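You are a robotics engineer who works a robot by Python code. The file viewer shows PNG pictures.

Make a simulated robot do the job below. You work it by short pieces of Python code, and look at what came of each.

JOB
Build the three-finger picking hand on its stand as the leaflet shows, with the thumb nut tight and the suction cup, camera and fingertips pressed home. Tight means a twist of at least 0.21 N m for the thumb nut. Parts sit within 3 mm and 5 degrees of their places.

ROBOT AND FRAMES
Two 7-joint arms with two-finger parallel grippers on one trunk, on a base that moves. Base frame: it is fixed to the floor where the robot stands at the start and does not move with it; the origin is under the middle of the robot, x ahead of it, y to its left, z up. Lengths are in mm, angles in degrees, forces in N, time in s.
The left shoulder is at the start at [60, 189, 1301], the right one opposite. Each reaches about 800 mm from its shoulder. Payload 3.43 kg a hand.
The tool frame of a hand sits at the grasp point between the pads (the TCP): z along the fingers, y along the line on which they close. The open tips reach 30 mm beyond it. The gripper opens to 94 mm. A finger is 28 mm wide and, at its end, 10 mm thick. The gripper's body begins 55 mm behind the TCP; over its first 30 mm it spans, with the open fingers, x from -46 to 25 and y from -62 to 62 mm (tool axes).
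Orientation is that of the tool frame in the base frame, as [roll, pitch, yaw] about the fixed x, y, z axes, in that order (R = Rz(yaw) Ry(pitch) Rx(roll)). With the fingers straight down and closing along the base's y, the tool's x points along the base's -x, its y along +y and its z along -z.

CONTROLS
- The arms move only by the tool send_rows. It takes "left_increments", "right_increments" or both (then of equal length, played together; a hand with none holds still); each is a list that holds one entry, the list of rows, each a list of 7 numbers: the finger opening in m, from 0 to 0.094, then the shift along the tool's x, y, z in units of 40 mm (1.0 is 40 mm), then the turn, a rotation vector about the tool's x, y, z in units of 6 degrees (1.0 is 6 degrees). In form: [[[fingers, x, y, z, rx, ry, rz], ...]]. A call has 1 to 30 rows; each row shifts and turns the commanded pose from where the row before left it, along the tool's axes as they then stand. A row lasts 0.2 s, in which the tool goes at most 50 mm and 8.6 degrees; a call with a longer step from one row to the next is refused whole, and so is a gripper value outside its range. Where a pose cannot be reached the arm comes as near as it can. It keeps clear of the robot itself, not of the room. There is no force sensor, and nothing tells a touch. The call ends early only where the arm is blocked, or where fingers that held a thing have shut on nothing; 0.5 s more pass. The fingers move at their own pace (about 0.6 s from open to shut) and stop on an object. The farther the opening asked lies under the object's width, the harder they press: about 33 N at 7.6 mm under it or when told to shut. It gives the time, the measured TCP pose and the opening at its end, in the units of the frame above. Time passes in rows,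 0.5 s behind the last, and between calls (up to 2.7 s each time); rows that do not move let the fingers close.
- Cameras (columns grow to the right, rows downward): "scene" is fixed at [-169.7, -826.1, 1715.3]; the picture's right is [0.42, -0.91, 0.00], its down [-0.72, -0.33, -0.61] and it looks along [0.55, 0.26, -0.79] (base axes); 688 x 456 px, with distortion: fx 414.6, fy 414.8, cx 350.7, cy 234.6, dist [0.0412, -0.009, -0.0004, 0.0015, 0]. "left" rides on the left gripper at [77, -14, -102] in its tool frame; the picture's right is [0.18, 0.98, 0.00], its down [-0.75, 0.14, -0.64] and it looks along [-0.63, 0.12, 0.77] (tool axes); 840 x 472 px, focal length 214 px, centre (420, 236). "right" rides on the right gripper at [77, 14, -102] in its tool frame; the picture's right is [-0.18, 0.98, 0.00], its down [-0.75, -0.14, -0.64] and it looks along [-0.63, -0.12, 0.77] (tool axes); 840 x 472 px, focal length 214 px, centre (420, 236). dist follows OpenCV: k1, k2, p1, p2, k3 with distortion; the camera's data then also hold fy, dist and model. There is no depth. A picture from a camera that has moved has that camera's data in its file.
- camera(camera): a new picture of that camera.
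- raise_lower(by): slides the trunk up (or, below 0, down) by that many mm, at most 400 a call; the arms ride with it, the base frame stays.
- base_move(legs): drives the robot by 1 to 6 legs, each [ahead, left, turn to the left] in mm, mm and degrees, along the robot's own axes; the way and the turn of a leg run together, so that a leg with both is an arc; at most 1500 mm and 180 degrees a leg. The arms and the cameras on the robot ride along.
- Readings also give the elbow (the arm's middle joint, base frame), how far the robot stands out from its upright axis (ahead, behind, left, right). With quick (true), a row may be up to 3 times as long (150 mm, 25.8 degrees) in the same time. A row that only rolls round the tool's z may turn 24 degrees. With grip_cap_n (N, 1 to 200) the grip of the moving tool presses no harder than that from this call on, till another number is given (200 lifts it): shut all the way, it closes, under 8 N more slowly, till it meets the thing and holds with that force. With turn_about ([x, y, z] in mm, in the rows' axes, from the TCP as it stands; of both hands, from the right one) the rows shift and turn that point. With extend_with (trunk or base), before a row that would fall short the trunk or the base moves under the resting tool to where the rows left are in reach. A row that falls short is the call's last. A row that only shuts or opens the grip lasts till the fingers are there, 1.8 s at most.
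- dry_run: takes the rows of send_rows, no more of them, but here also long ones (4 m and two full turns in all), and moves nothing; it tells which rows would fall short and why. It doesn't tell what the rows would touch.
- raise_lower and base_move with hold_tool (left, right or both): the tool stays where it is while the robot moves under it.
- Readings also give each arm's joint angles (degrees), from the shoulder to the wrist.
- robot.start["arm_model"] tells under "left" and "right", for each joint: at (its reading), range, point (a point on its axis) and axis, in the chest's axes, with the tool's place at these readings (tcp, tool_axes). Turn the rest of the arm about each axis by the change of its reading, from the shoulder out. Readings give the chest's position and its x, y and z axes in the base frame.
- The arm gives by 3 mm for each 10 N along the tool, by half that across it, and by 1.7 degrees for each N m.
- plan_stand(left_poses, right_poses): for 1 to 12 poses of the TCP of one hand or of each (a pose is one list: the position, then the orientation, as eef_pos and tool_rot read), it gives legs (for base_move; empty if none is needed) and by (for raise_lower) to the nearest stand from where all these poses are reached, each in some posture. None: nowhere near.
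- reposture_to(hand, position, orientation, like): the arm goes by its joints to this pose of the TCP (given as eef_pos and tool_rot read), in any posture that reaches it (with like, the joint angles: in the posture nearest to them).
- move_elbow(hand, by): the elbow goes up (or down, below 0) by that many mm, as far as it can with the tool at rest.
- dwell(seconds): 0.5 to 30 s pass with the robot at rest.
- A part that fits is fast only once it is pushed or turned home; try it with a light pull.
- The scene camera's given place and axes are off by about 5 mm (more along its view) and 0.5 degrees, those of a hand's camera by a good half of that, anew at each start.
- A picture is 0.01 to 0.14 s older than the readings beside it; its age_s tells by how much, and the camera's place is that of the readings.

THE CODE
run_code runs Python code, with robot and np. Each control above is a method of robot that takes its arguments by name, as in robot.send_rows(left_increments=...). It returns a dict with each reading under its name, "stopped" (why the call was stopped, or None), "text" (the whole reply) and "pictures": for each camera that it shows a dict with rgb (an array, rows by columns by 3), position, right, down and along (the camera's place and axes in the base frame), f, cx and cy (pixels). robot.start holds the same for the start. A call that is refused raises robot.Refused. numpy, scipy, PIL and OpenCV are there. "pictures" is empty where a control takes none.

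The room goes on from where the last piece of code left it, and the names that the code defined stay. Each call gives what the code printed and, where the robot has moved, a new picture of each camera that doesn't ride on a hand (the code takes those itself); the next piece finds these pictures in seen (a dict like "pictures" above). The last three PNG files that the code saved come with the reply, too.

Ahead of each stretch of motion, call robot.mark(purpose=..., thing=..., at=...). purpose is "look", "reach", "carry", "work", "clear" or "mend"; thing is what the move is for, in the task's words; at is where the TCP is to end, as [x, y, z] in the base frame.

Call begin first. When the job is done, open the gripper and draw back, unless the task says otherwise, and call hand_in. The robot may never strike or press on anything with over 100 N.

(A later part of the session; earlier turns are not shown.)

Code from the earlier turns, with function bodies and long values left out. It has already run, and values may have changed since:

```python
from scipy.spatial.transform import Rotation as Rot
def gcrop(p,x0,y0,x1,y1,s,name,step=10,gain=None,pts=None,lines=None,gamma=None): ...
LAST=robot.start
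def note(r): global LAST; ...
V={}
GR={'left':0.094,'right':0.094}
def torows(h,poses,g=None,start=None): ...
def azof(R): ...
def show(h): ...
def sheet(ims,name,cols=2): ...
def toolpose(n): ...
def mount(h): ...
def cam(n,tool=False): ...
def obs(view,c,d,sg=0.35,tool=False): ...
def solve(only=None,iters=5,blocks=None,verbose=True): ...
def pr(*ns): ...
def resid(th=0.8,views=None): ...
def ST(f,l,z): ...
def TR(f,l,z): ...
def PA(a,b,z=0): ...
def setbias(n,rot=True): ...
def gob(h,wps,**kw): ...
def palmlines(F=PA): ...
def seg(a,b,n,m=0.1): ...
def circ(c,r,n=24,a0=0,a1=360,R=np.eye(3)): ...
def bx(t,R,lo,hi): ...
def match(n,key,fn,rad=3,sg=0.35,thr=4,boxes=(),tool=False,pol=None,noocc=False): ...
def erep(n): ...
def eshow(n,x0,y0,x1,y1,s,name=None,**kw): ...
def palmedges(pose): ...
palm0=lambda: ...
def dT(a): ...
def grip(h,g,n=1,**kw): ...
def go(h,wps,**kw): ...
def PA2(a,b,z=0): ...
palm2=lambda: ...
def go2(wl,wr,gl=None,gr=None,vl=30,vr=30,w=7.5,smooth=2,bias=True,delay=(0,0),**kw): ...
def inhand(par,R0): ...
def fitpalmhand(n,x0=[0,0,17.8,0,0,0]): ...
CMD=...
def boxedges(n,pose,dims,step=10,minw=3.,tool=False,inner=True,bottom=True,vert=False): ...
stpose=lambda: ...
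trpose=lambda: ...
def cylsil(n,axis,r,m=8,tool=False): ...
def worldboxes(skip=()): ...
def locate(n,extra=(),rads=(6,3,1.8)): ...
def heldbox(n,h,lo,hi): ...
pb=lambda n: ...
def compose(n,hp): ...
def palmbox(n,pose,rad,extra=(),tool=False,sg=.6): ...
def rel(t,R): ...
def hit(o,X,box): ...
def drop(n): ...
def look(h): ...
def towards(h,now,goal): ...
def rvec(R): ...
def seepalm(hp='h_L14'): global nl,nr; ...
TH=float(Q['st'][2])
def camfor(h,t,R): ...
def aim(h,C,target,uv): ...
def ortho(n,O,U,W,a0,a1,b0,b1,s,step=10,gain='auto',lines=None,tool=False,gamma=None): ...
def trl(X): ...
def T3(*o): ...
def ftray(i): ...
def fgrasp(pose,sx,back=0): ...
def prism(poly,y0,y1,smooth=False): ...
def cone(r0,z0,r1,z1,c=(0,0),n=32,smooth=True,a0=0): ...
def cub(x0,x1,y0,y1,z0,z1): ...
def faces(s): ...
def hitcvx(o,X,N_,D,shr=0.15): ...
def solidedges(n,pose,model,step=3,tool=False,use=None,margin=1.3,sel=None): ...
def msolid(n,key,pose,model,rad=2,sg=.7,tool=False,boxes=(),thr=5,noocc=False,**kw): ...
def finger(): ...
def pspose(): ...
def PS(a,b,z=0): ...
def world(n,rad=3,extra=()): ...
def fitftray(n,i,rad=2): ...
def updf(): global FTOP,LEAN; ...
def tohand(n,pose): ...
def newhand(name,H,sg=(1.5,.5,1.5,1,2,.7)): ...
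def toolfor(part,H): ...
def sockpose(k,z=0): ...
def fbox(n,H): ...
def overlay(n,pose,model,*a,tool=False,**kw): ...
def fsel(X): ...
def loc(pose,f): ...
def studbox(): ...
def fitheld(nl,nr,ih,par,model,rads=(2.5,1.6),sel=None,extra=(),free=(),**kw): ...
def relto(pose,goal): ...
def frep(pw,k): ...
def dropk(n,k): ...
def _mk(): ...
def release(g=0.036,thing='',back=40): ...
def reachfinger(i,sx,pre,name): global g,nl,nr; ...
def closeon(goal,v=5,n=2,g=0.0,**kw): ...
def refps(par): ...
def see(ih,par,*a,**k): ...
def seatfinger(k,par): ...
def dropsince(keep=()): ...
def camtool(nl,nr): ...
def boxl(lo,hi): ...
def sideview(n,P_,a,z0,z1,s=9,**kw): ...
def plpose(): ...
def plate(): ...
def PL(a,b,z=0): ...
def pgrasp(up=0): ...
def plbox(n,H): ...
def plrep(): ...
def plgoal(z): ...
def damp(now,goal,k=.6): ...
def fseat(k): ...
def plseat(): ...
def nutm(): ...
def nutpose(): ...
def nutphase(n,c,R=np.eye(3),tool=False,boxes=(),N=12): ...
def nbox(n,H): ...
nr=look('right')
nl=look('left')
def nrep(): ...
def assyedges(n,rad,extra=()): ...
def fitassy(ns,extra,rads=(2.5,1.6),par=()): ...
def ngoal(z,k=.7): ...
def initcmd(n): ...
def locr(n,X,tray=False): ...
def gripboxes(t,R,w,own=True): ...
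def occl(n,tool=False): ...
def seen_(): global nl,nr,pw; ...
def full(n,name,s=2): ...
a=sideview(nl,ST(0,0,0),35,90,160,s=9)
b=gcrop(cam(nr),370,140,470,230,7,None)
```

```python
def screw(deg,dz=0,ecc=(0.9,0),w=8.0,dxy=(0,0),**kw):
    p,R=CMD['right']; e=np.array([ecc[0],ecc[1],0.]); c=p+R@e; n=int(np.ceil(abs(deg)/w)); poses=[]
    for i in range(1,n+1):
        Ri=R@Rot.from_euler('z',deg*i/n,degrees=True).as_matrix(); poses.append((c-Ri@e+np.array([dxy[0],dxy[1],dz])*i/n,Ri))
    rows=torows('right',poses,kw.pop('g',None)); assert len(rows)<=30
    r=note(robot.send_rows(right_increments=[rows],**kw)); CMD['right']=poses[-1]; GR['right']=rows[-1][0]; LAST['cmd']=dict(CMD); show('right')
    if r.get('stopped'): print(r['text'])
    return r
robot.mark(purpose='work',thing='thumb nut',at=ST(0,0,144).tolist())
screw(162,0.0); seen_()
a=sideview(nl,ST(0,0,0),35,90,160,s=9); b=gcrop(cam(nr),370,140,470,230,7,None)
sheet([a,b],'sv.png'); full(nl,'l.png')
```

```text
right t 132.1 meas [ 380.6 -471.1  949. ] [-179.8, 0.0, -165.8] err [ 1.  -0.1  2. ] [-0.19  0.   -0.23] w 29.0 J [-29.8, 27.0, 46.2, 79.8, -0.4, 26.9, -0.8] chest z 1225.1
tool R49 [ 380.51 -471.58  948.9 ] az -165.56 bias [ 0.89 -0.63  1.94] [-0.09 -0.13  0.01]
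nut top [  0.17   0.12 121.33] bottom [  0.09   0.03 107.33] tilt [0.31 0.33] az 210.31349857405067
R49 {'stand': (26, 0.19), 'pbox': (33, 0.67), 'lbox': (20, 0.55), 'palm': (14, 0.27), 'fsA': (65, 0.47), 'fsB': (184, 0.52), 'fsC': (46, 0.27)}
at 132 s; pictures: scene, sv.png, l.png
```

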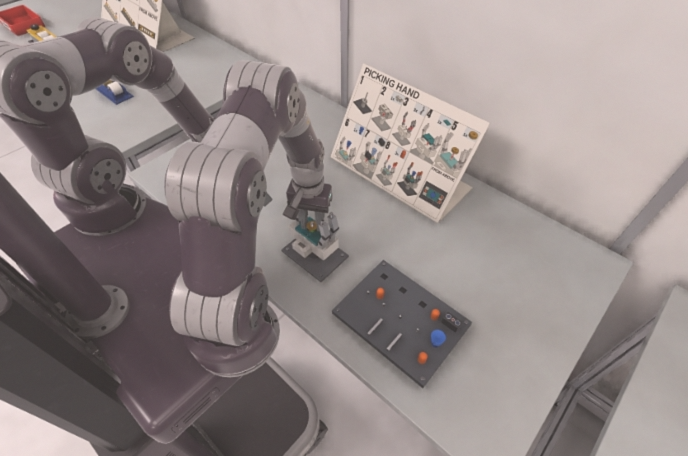

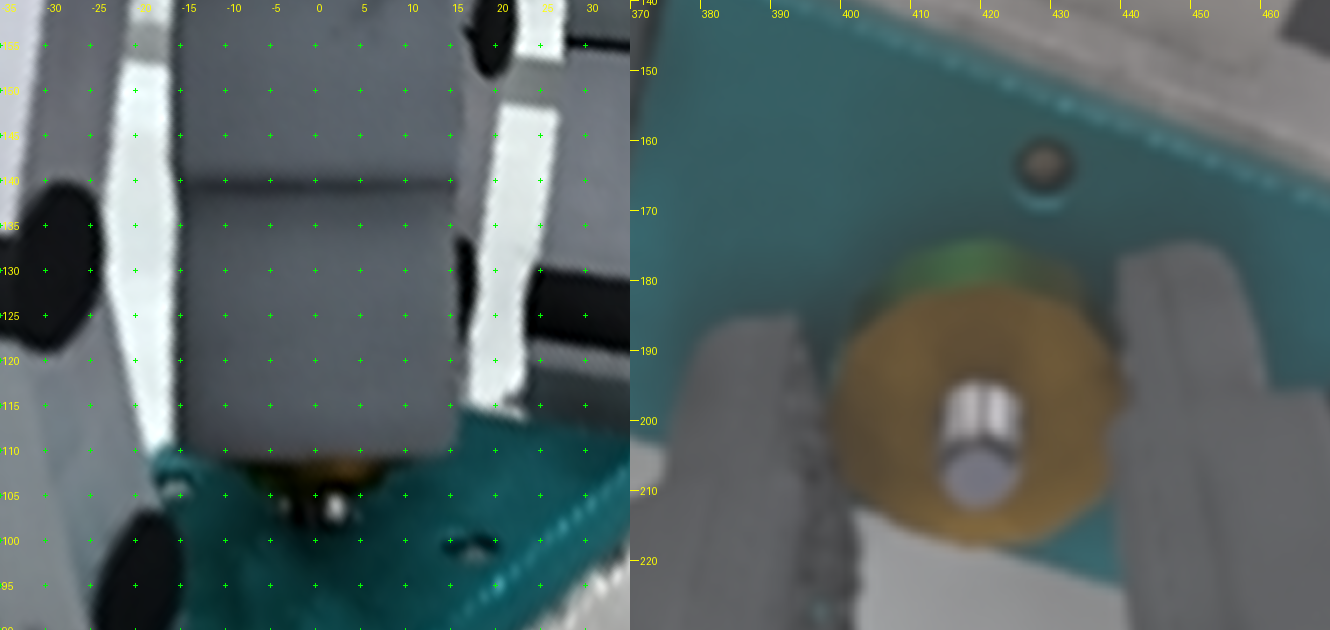

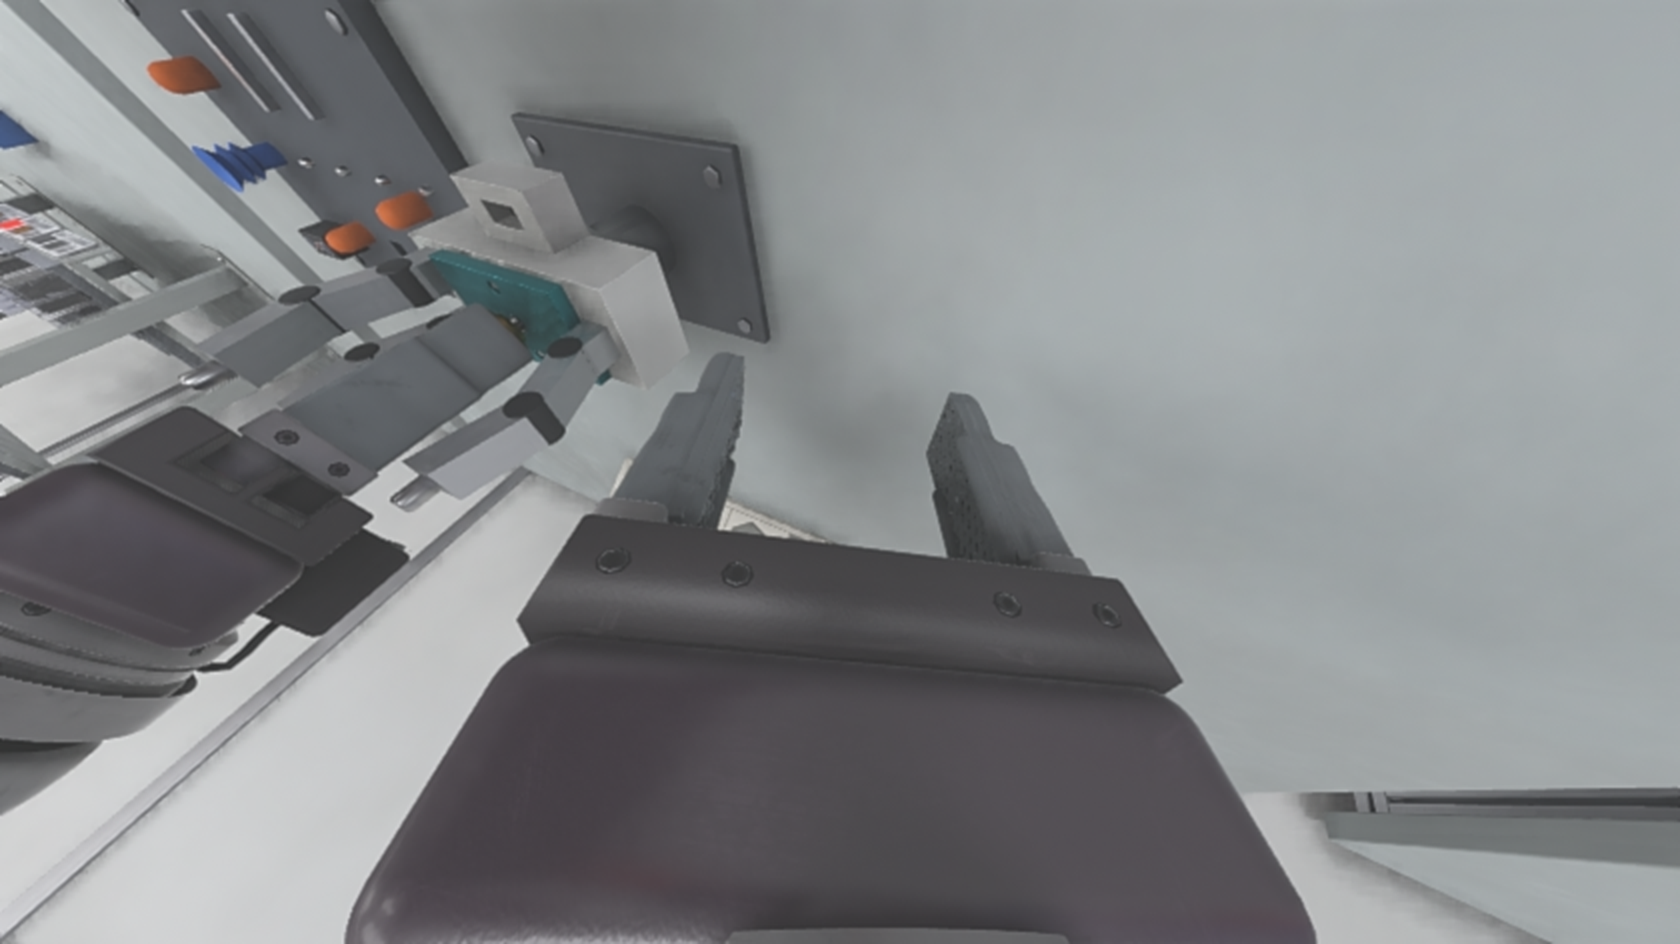

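```python
robot.mark(purpose='work',thing='thumb nut',at=ST(0,0,147).tolist())
screw(168,0.0,w=8.4); seen_()
a=sideview(nl,ST(0,0,0),35,90,160,s=9); b=gcrop(cam(nr),370,140,470,230,7,None)
sheet([a,b],'sv.png'); full(nl,'l.png'); full(nr,'r.png')
```

```text
right t 136.4 meas [ 379.2 -472.5  948.1] [179.9, -0.1, 26.2] err [ 1.3 -0.9  1.1] [-0.05 -0.08 -0.23] w 29.0 J [-29.6, 27.3, 45.3, 81.1, -0.1, 26.1, 166.8] chest z 1225.1
tool R50 [ 378.98 -472.37  947.95] az 26.45 bias [ 1.04 -0.79  1.  ] [ 0.02 -0.1   0.02]
nut top [ -0.23  -0.25 120.38] bottom [ -0.09  -0.14 106.38] tilt [-0.58 -0.45] az 42.32033659826364
R50 {'stand': (20, 0.35), 'pbox': (36, 0.29), 'lbox': (1, 0.01), 'fsA': (70, 0.47), 'fsC': (160, 0.37)}
at 136 s; pictures: scene, sv.png, l.png, r.png
```

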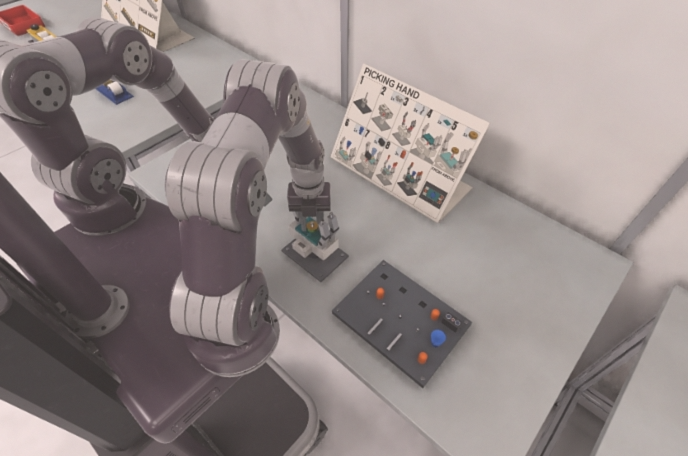

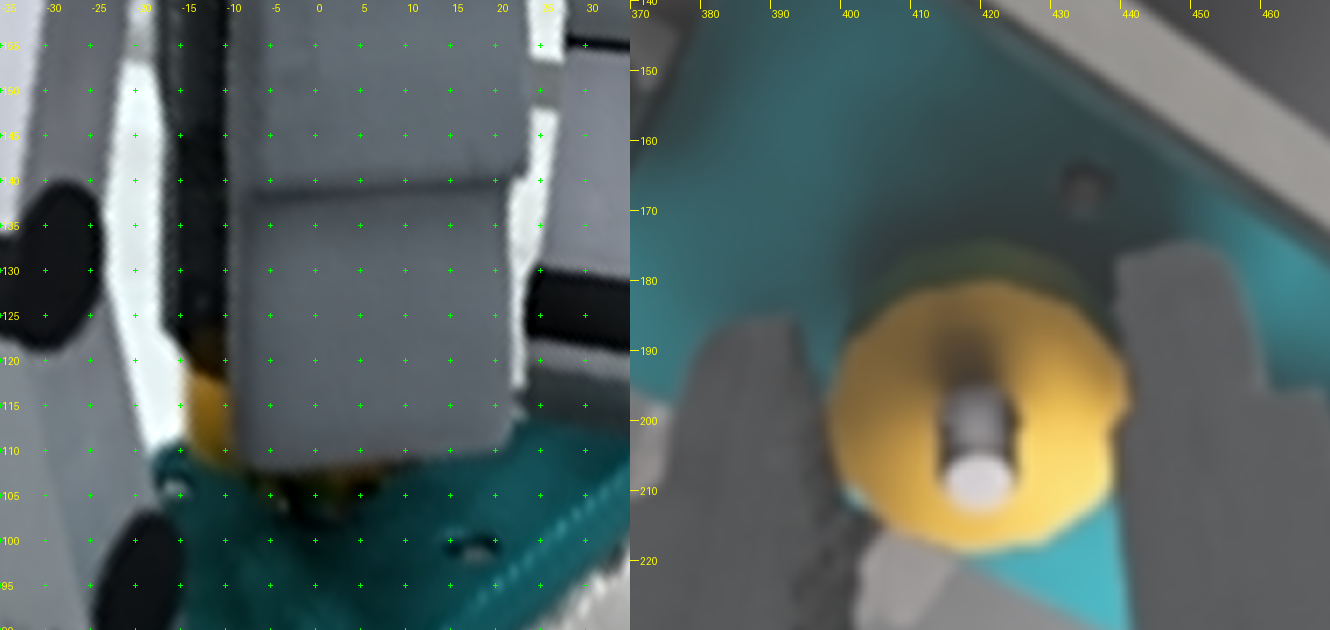

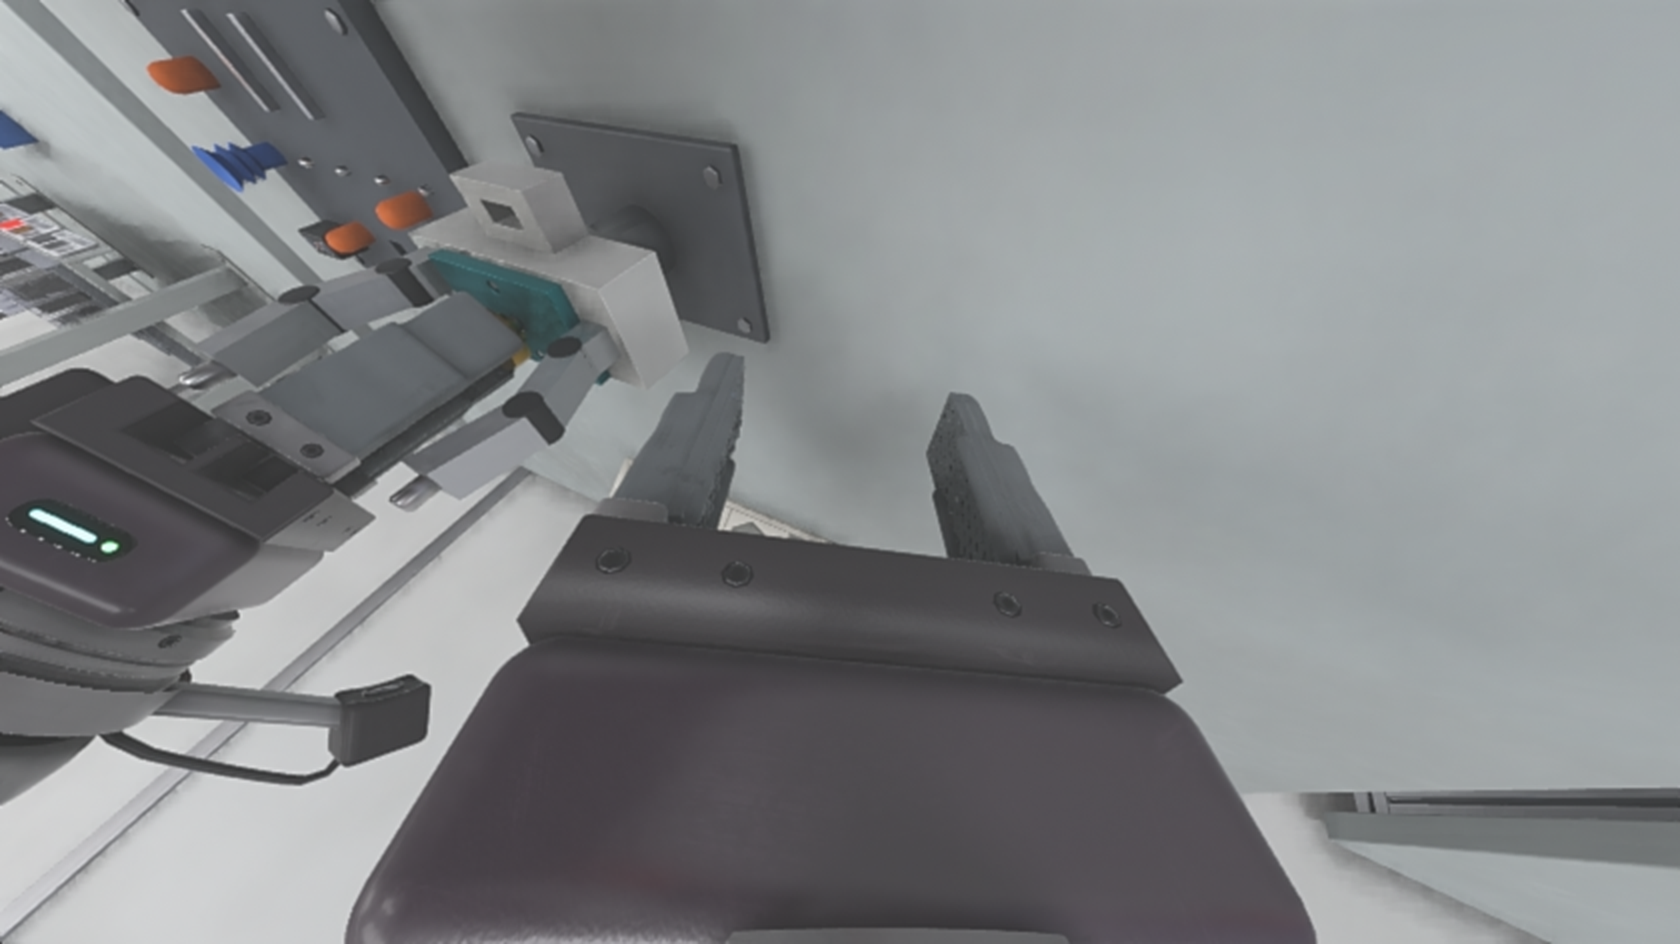

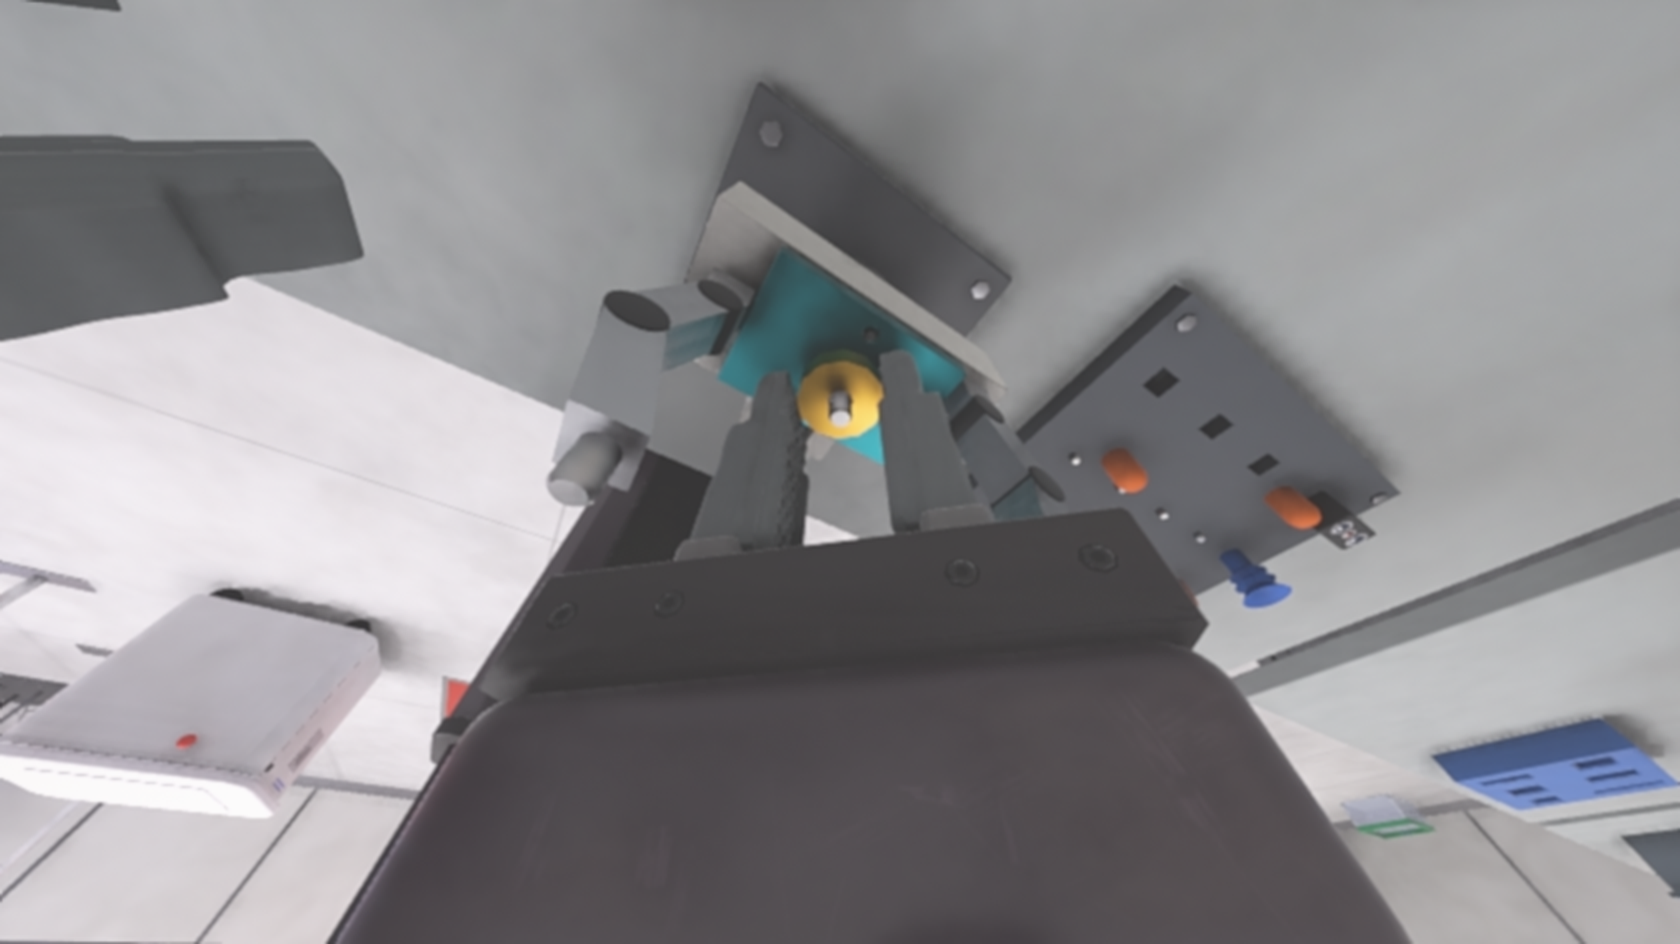

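```python
def rolls(deg,g,w=23.7):
    n=int(np.ceil(abs(deg)/w)); return [[g,0,0,0,0,0,deg/n/6]]*n
def sendraw(rows,**kw):
    r=note(robot.send_rows(right_increments=[rows],**kw)); p,R=CMD['right']
    for q in rows: p=p+R@np.array(q[1:4])*40; R=R@Rot.from_rotvec(np.radians(np.array(q[4:7])*6)).as_matrix()
    CMD['right']=(p,R); GR['right']=rows[-1][0]; LAST['cmd']=dict(CMD); show('right')
    if r.get('stopped') or 'short' in r['text']: print(r['text'])
    return r
robot.mark(purpose='work',thing='thumb nut',at=ST(0,0,146).tolist())
rows=[[.035,0,0,0,0,0,0],[.035,.9/40,0,-1.2/40,0,0,0]]+rolls(-330,.035)
sendraw(rows)
def nutlook():
    global nl,nr
    nr=look('right'); nl=look('left'); V[nl]['mate']=nr; initcmd(nr); X=[bx(ST(0,0,0),np.eye(3),[-16.5,-16.5,100],[16.5,16.5,124])]
    locate(nl,X); assyedges(nl,1.8,X); solve(only=['v_'+nl],iters=2,verbose=False); locr(nr,X); setbias(nr); erep(nr)
    t,R=rel(*toolpose(nr)); print('TCP',t,'az',(azof(toolpose(nr)[1])-TH)%360)
nutlook()
print(nutphase(nr,np.array([0,0,rel(*toolpose(nr))[0][2]-120.4]),np.diag([1,-1,-1.]),tool=True))
a=sideview(nl,ST(0,0,0),35,90,160,s=9); b=gcrop(cam(nr),370,140,470,230,7,None,lines=[circ(ST(0,0,120.4),15,60)])
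sheet([a,b],'sv.png')
```

```text
right t 140.9 meas [ 380.4 -470.4  946.4] [-179.8, -0.3, -3.6] err [ 1.7  0.8 -1.8] [ 0.18 -0.26 -0.03] w 34.8 J [-29.6, 27.1, 44.6, 81.9, 0.3, 26.1, -163.7] chest z 1221.1
tool R51 [ 379.57 -472.11  947.43] az -3.64 bias [ 0.82 -0.93 -0.72] [ 0.19 -0.16 -0.07]
R51 {'stand': (26, 0.26), 'pbox': (30, 0.33), 'lbox': (7, 0.24), 'fsA': (158, 0.44), 'fsC': (151, 0.4)}
TCP [ -0.2   -0.3  146.23] az 12.230805288903793
(np.float64(-14.230526915043953), np.float64(0.17223123451868066), array([14.83, -0.12,  0.21]), 166, np.float64(0.20131619303104212))
at 141 s; pictures: scene, sv.png
```

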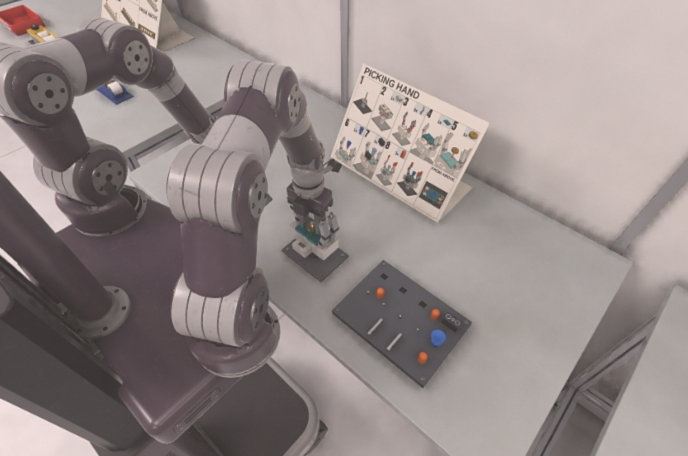

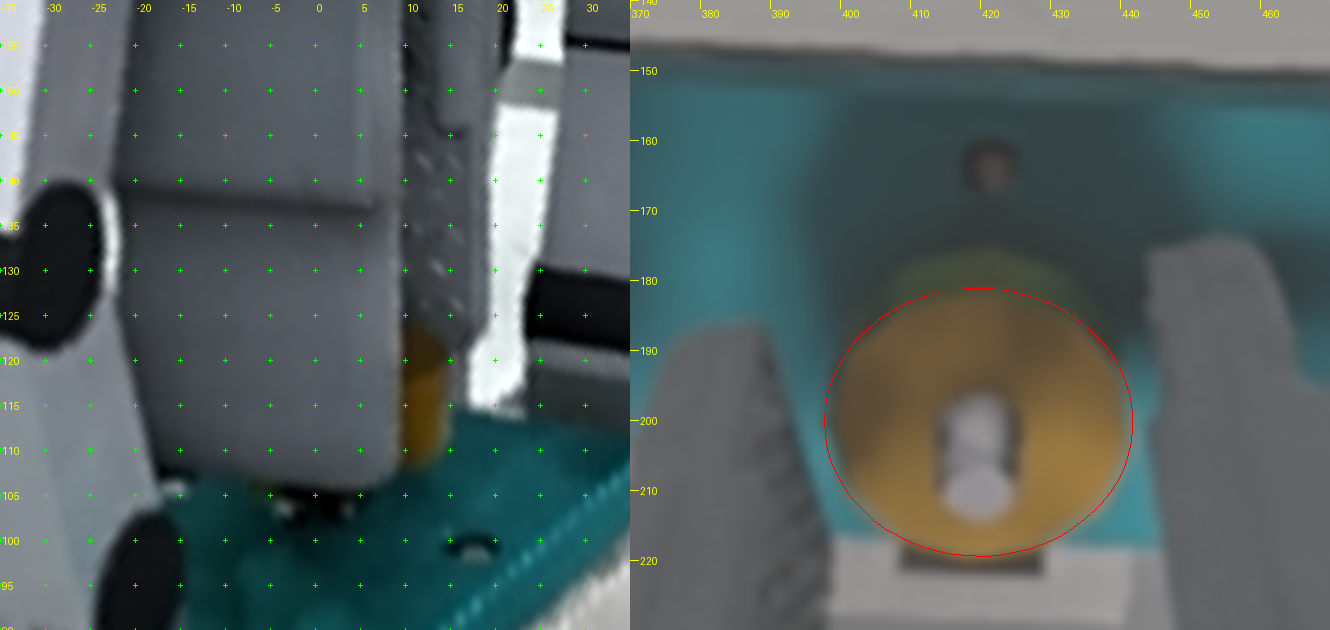

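```python
robot.mark(purpose='work',thing='thumb nut',at=ST(0,0,144.5).tolist())
sendraw([[0,0,0,0,0,0,0]]+rolls(330,0.))
nutlook()
def nutpic(z):
    a=sideview(nl,ST(0,0,0),35,90,160,s=9); b=gcrop(cam(nr),370,140,470,230,7,None,lines=[circ(ST(0,0,z),15,60)])
    sheet([a,b],'sv.png'); print(nutphase(nr,np.array([0,0,rel(*toolpose(nr))[0][2]-z]),np.diag([1,-1,-1.]),tool=True))
nutpic(118.7); full(nl,'l.png')
```

```text
right t 144.6 meas [ 380.7 -472.3  946.3] [-179.9, 0.1, 26.3] err [ 2.  -1.1 -1.9] [ 0.05  0.18 -0.13] w 27.0 J [-29.6, 28.4, 42.7, 82.8, 0.1, 26.0, 166.6] chest z 1221.1
tool R52 [ 379.88 -471.93  946.29] az 26.32 bias [ 1.14 -0.75 -1.86] [ 0.    0.14 -0.1 ]
R52 {'stand': (22, 0.3), 'pbox': (37, 0.29), 'lbox': (1, 0.11), 'fsA': (64, 0.46), 'fsC': (160, 0.4)}
TCP [  0.05  -0.04 145.08] az 42.196060809450984
(np.float64(8.178125591464548), np.float64(0.16718625919839822), array([15.09, -0.7 , -0.07]), 110, np.float64(0.1888687349933991))
at 145 s; pictures: scene, sv.png, l.png
```

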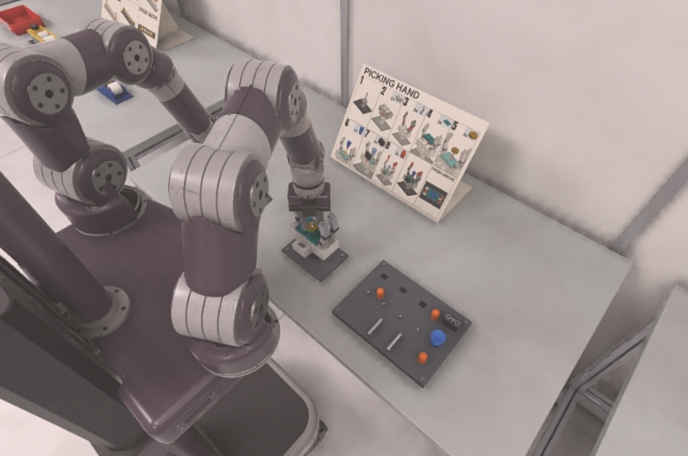

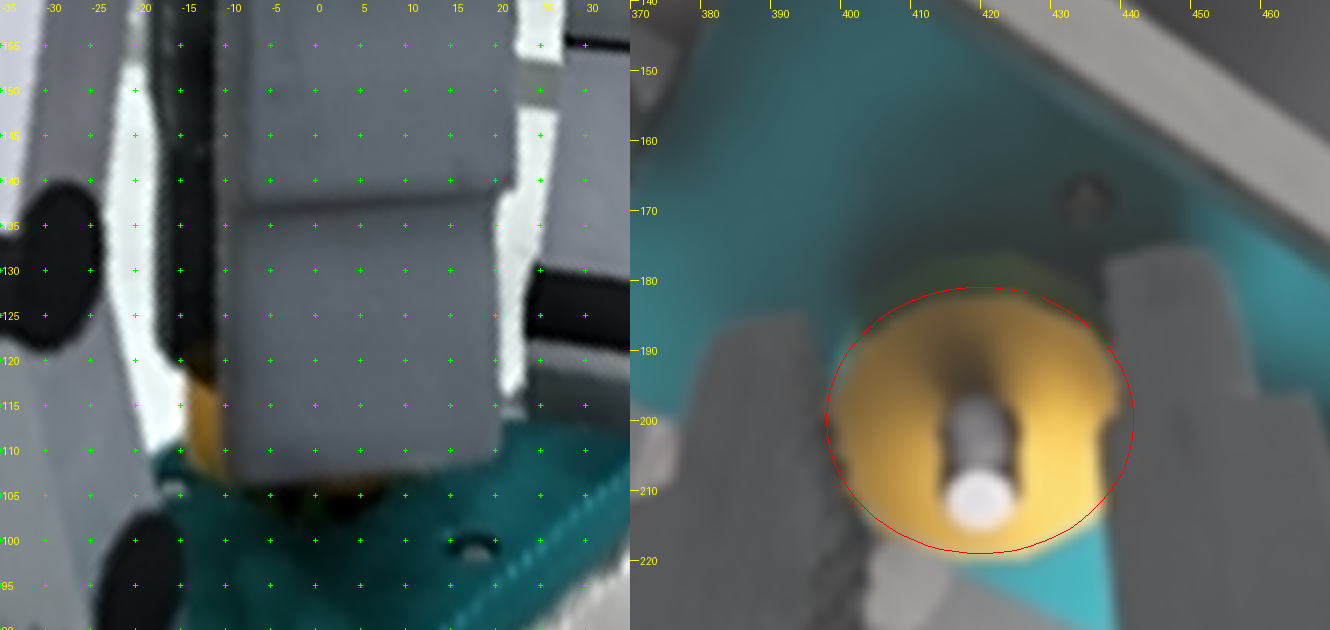

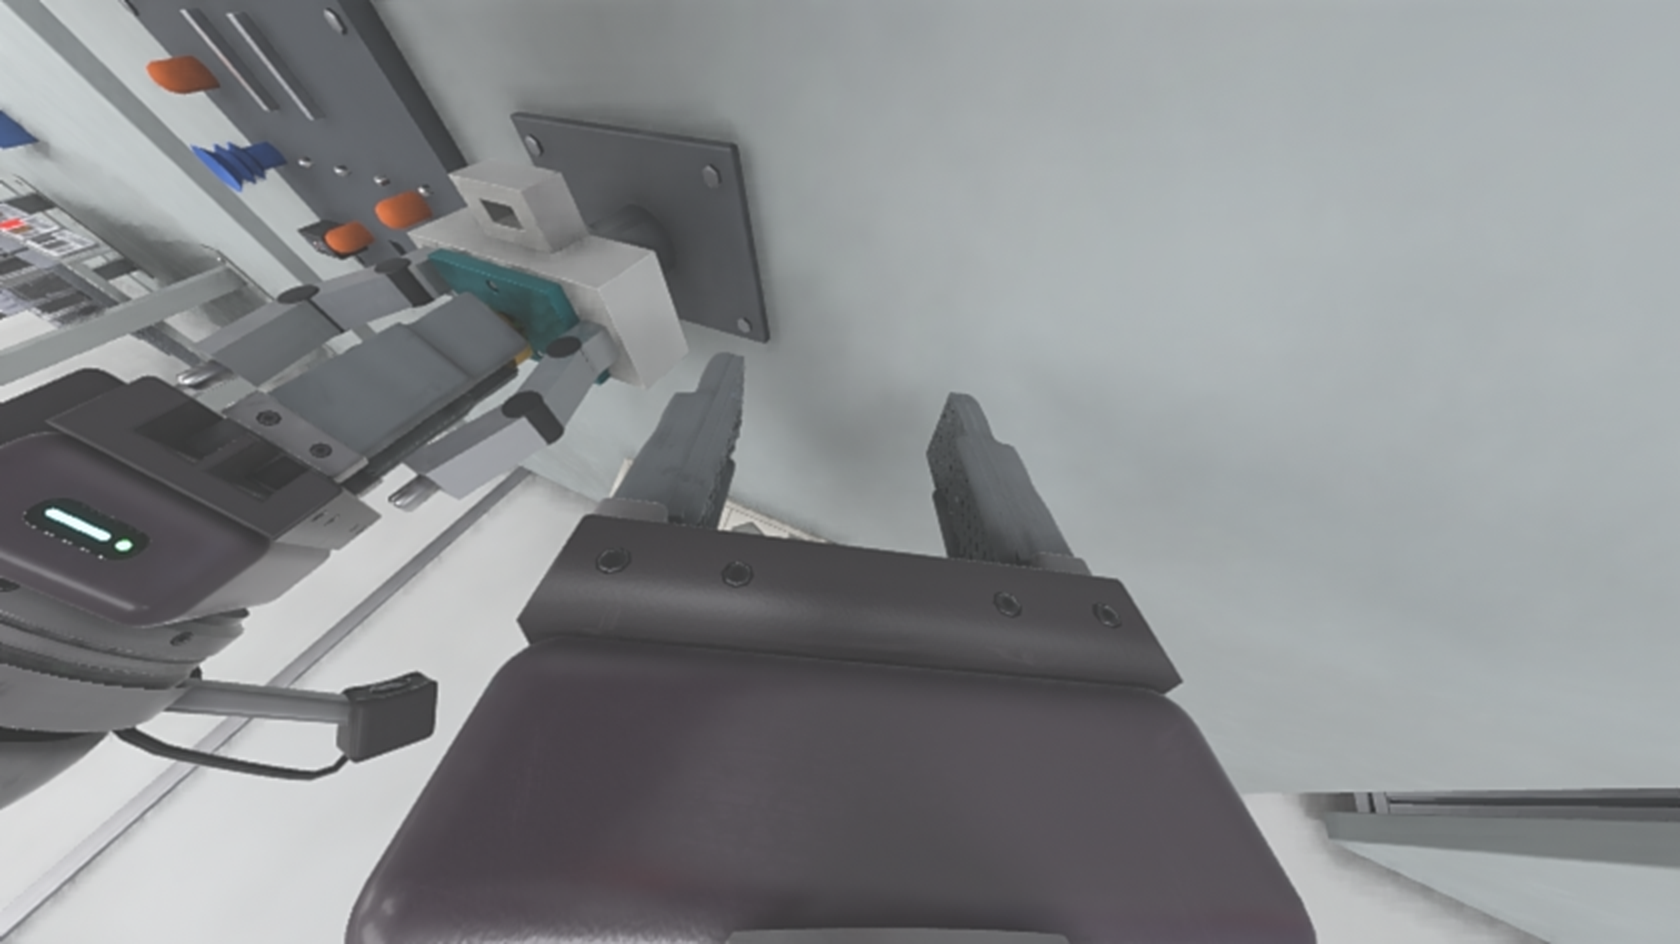

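```python
def nuttop(n,z,s=14):
    zz=rel(*toolpose(n))[0][2]-z
    return ortho(n,np.array([0,0,zz]),np.array([0,1.,0]),np.array([1.,0,0]),-22,22,-20,20,s,step=5,tool=True)
sheet([nuttop('R50',120.4),nuttop('R51',120.4),nuttop('R52',119.25)],'t.png',3)
for n,z in (('R49',121.3),('R50',120.4),('R51',120.4),('R52',119.25)):
    print(n,nutphase(n,np.array([0.3,0,rel(*toolpose(n))[0][2]-z]),np.diag([1,-1,-1.]),tool=True))
```

```text
R49 (np.float64(-8.746531017352856), np.float64(0.06028575652909405), array([14.88,  0.24,  0.04]), 120, np.float64(0.32107551900518544))
R50 (np.float64(-14.056728725084296), np.float64(0.13336976645656176), array([15.  ,  0.18, -0.01]), 124, np.float64(0.17291718923567856))
R51 (np.float64(-14.03884629304679), np.float64(0.14937135173665228), array([14.82, -0.39,  0.21]), 164, np.float64(0.19330682587321493))
R52 (np.float64(8.180402225084451), np.float64(0.1685407583613124), array([15.04, -0.67, -0.12]), 110, np.float64(0.19303982044655477))
at 145 s; pictures: t.png
```

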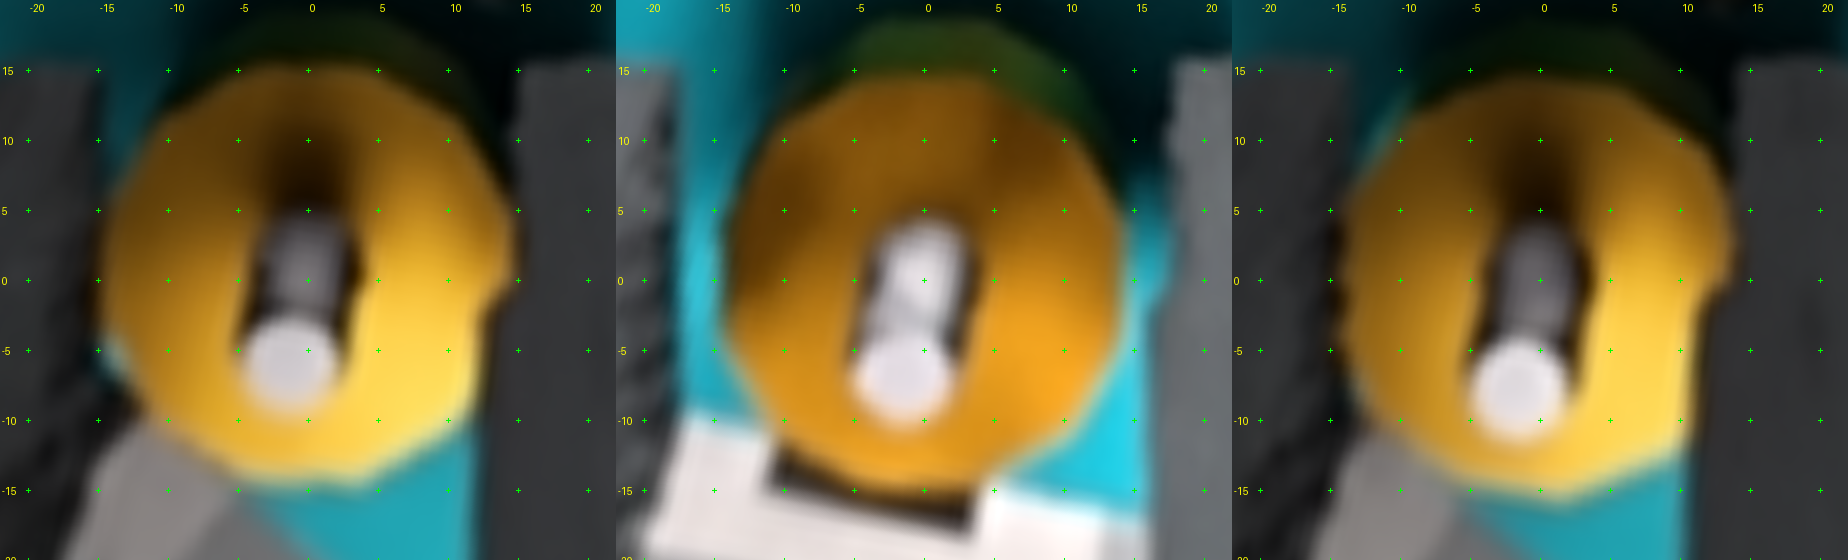

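```python
robot.mark(purpose='work',thing='thumb nut',at=ST(0,0,145).tolist())
rows=[[.035,0,0,0,0,0,0],[.035,0,0,1.0/40,0,0,-8/6]]+rolls(-315,.035)
sendraw(rows); nutlook(); nutpic(119.25)
sheet([sideview(n,ST(0,0,0),22,95,130,s=16,gamma=.55) for n in ('L55','L56',nl)],'g.png',3); print(nl,nr)
```

```text
right t 148.3 meas [ 380.5 -472.4  946.2] [-179.8, -0.2, -10.3] err [ 1.8 -1.2 -1. ] [ 0.16 -0.18  0.27] w 35.0 J [-29.7, 28.9, 41.5, 84.2, 0.0, 25.2, -156.7] chest z 1221.1
tool R53 [ 379.7  -471.99  946.45] az -10.36 bias [ 0.95 -0.81 -0.7 ] [ 0.06 -0.13  0.21]
R53 {'stand': (25, 0.25), 'pbox': (32, 0.33), 'lbox': (6, 0.16), 'fsA': (175, 0.46), 'fsB': (2, 0.38), 'fsC': (120, 0.36)}
TCP [ -0.11  -0.15 145.25] az 5.507373415624473
(np.float64(14.803637109860368), np.float64(0.15377485916892975), array([14.83, -0.3 ,  0.18]), 179, np.float64(0.1913823671269058))
L58 R53
at 148 s; pictures: scene, sv.png
```

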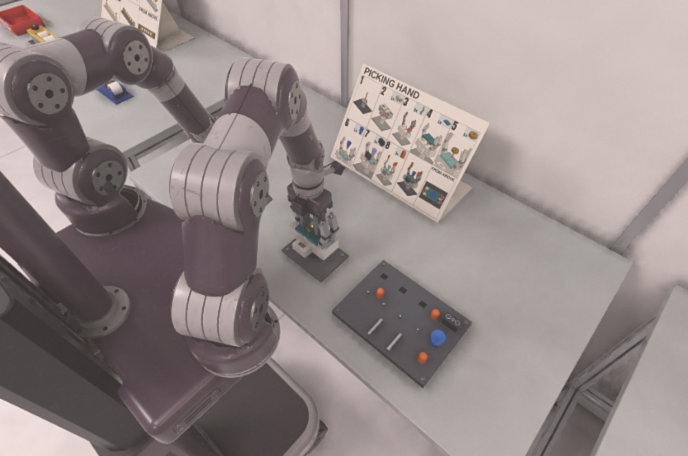

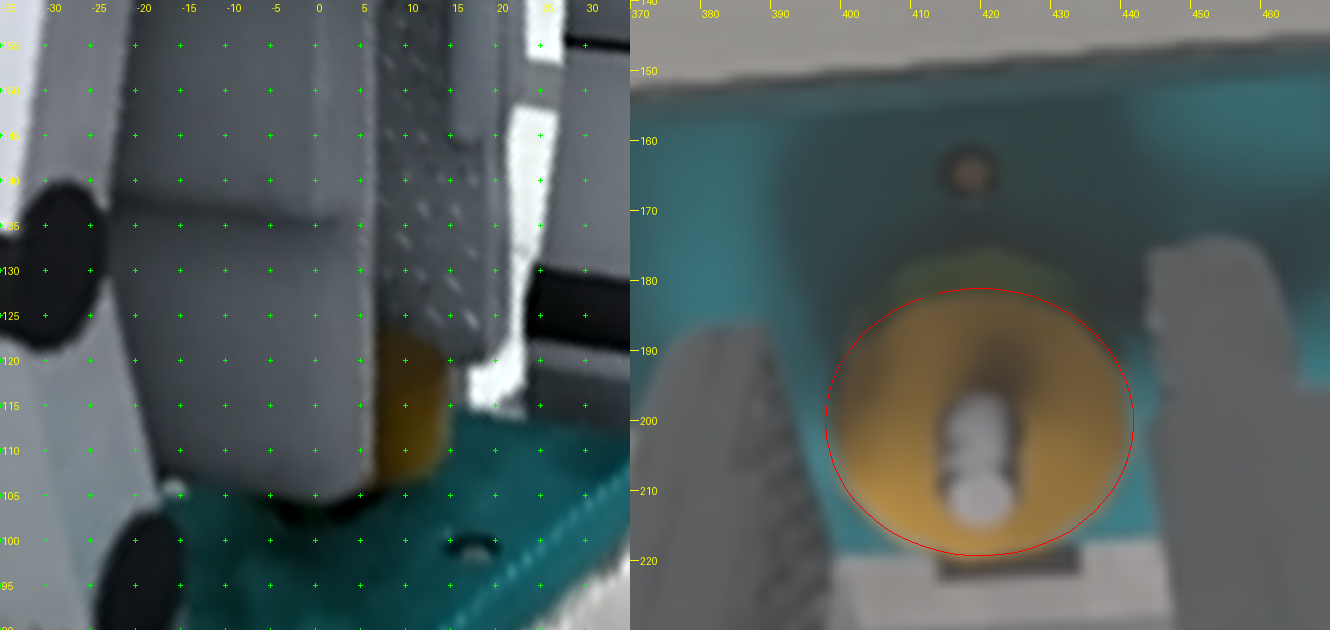

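```python
robot.mark(purpose='work',thing='thumb nut',at=ST(0,0,144).tolist())
sendraw([[0,0,0,0,0,0,0],[0,0,0,0,0,0,1],[0,0,0,0,0,0,2.5]]+rolls(323-21,0.))
nutlook(); nutpic(118.1); full(nl,'l.png')
nuttop(nr,118.1).save('t.png')
```

```text
right t 152.7 meas [ 381.  -471.1  944.9] [-180.0, 0.1, 26.5] err [ 2.3  0.1 -2.3] [-0.04  0.14  0.07] w 27.0 J [-29.7, 29.7, 40.4, 84.7, -0.1, 25.2, 166.7] chest z 1221.0
tool R54 [ 379.83 -471.89  945.32] az 26.51 bias [ 1.08 -0.71 -1.83] [-0.05  0.05  0.08]
R54 {'stand': (21, 0.32), 'pbox': (35, 0.23), 'lbox': (1, 0.06), 'fsA': (61, 0.48), 'fsC': (158, 0.4)}
TCP [ -0.    -0.02 144.11] az 42.37770583274211
(np.float64(-7.0922606052351185), np.float64(0.11767606371690488), array([14.99, -0.41, -0.02]), 110, np.float64(0.1749821214604249))
at 153 s; pictures: scene, sv.png, l.png, t.png
```

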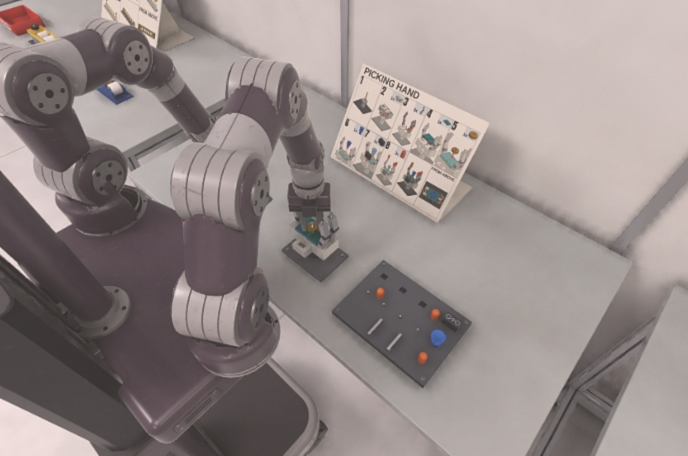

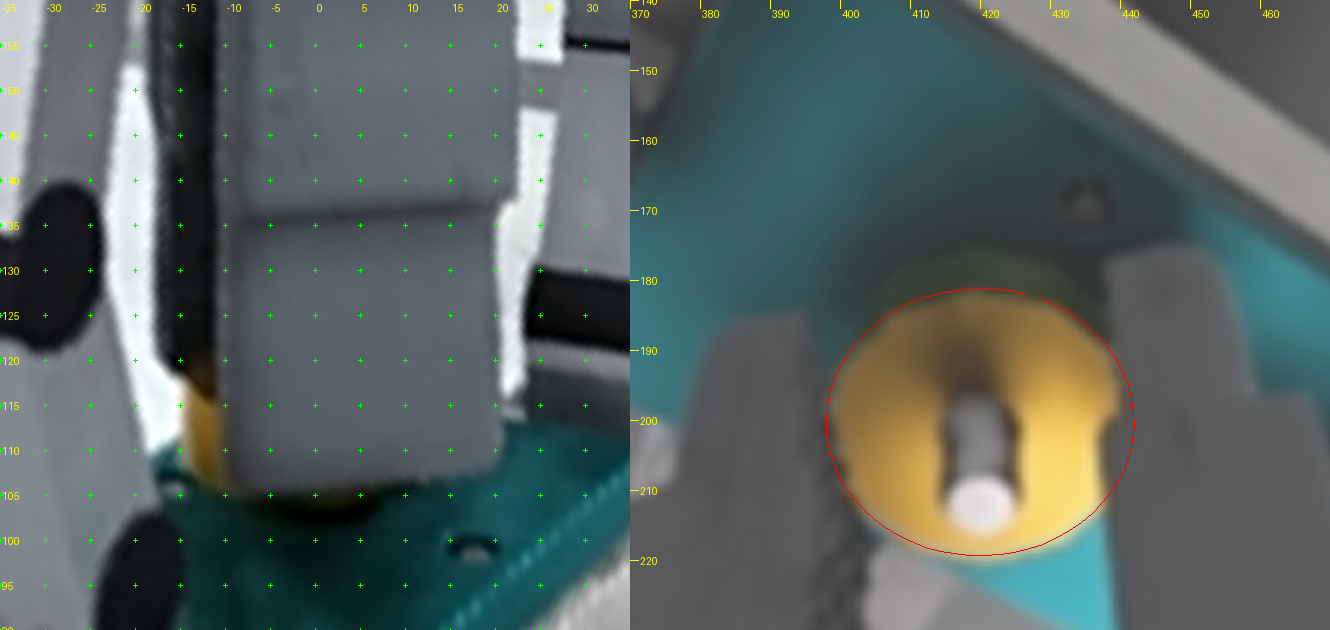

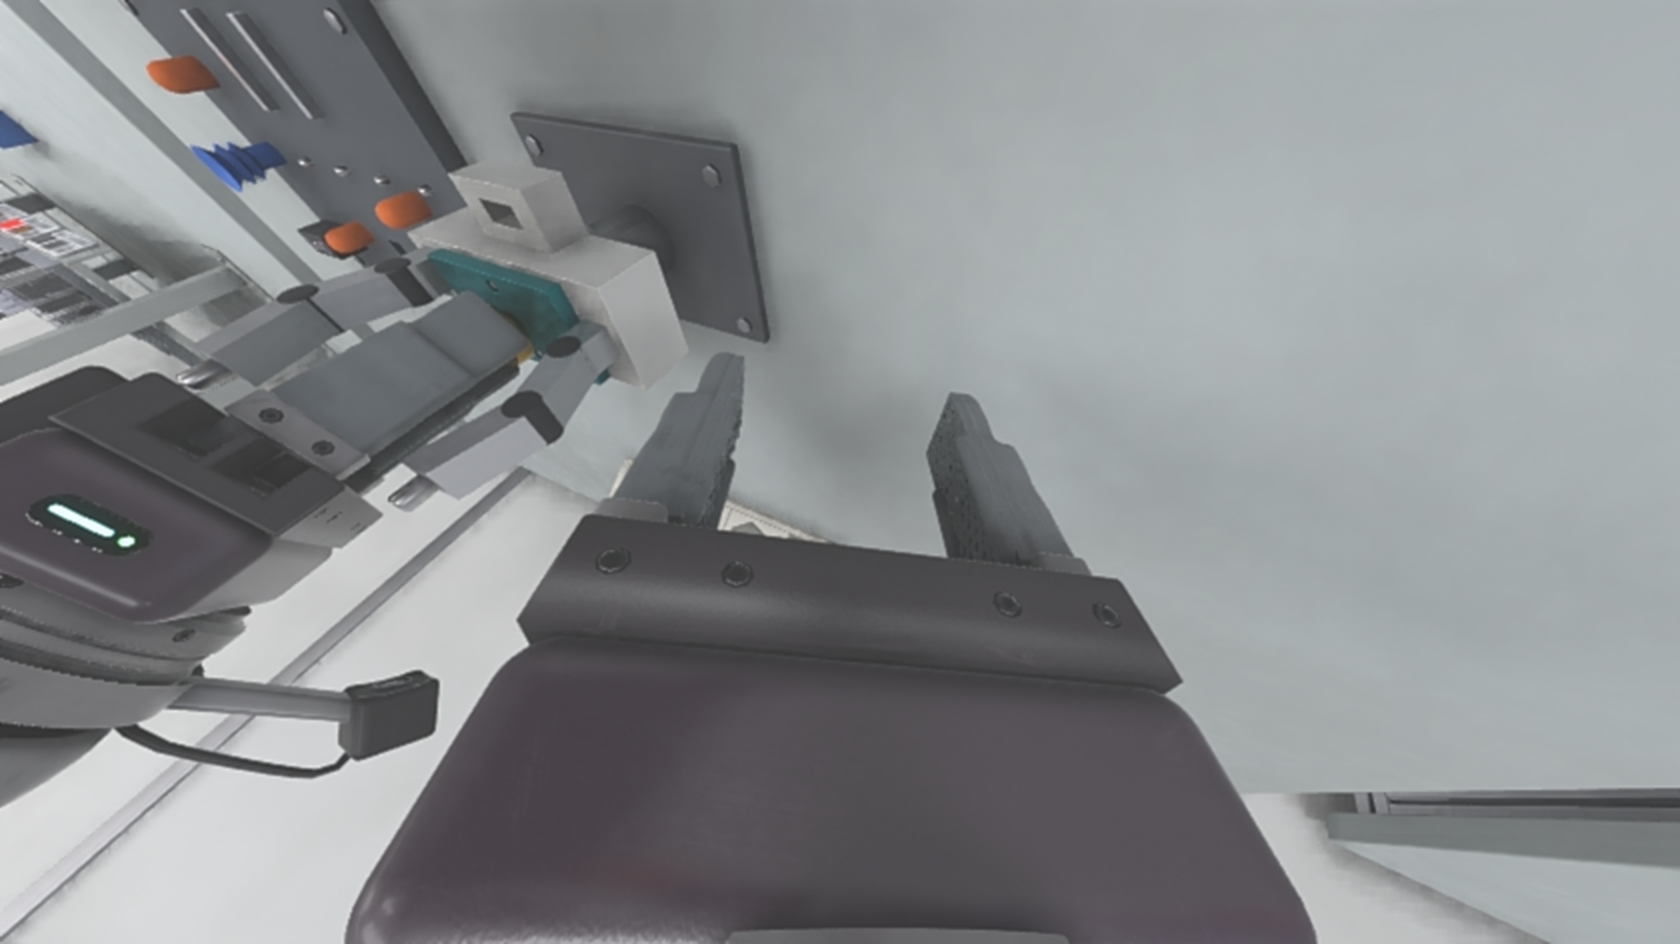

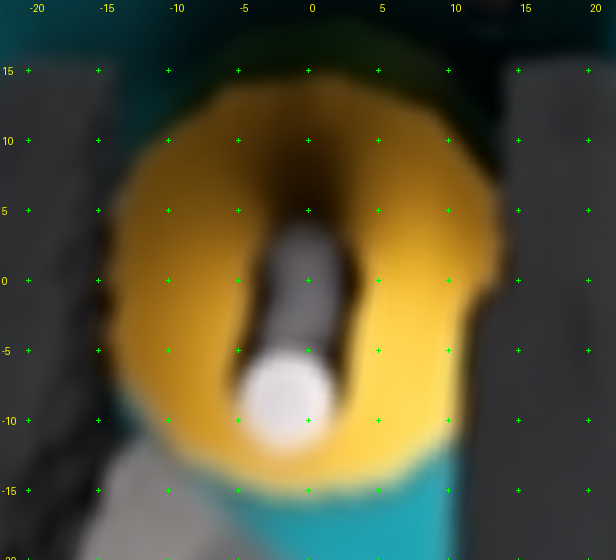

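```python
robot.mark(purpose='work',thing='thumb nut',at=ST(0,0,143.6).tolist())
rows=[[.035,0,0,0,0,0,0],[.035,0,0,.65/40,0,0,-8/6]]+rolls(-322,.035)
sendraw(rows); nutlook(); nutpic(118.1)
z0=rel(*toolpose(nr))[0][2]
if z0>144.2:
    sendraw([[0,0,0,0,0,0,0],[0,0,0,0,0,0,1],[0,0,0,0,0,0,2.5]]+rolls(260-21,0.,w=22))
    nutlook(); nutpic(117.2); full(nl,'l.png'); print('sank',z0-rel(*toolpose(nr))[0][2])
```

```text
right t 157.2 meas [ 381.  -470.8  944.7] [180.0, 0.1, -3.8] err [ 2.3  0.4 -1.8] [ 0.01  0.15 -0.23] w 35.3 J [-29.7, 30.3, 39.5, 85.2, 0.0, 25.1, -163.1] chest z 1221.1
tool R55 [ 379.93 -471.55  945.35] az -3.87 bias [ 1.18 -0.37 -1.15] [-0.01  0.16 -0.3 ]
R55 {'stand': (26, 0.3), 'pbox': (30, 0.34), 'lbox': (7, 0.12), 'fsA': (155, 0.43), 'fsC': (139, 0.37)}
TCP [ -0.     0.34 144.15] az 12.00476156680856
(np.float64(-5.597249067259504), np.float64(0.14085474043815313), array([14.79, -0.29, -0.26]), 169, np.float64(0.21532401056657216))
at 157 s; pictures: scene, sv.png
```

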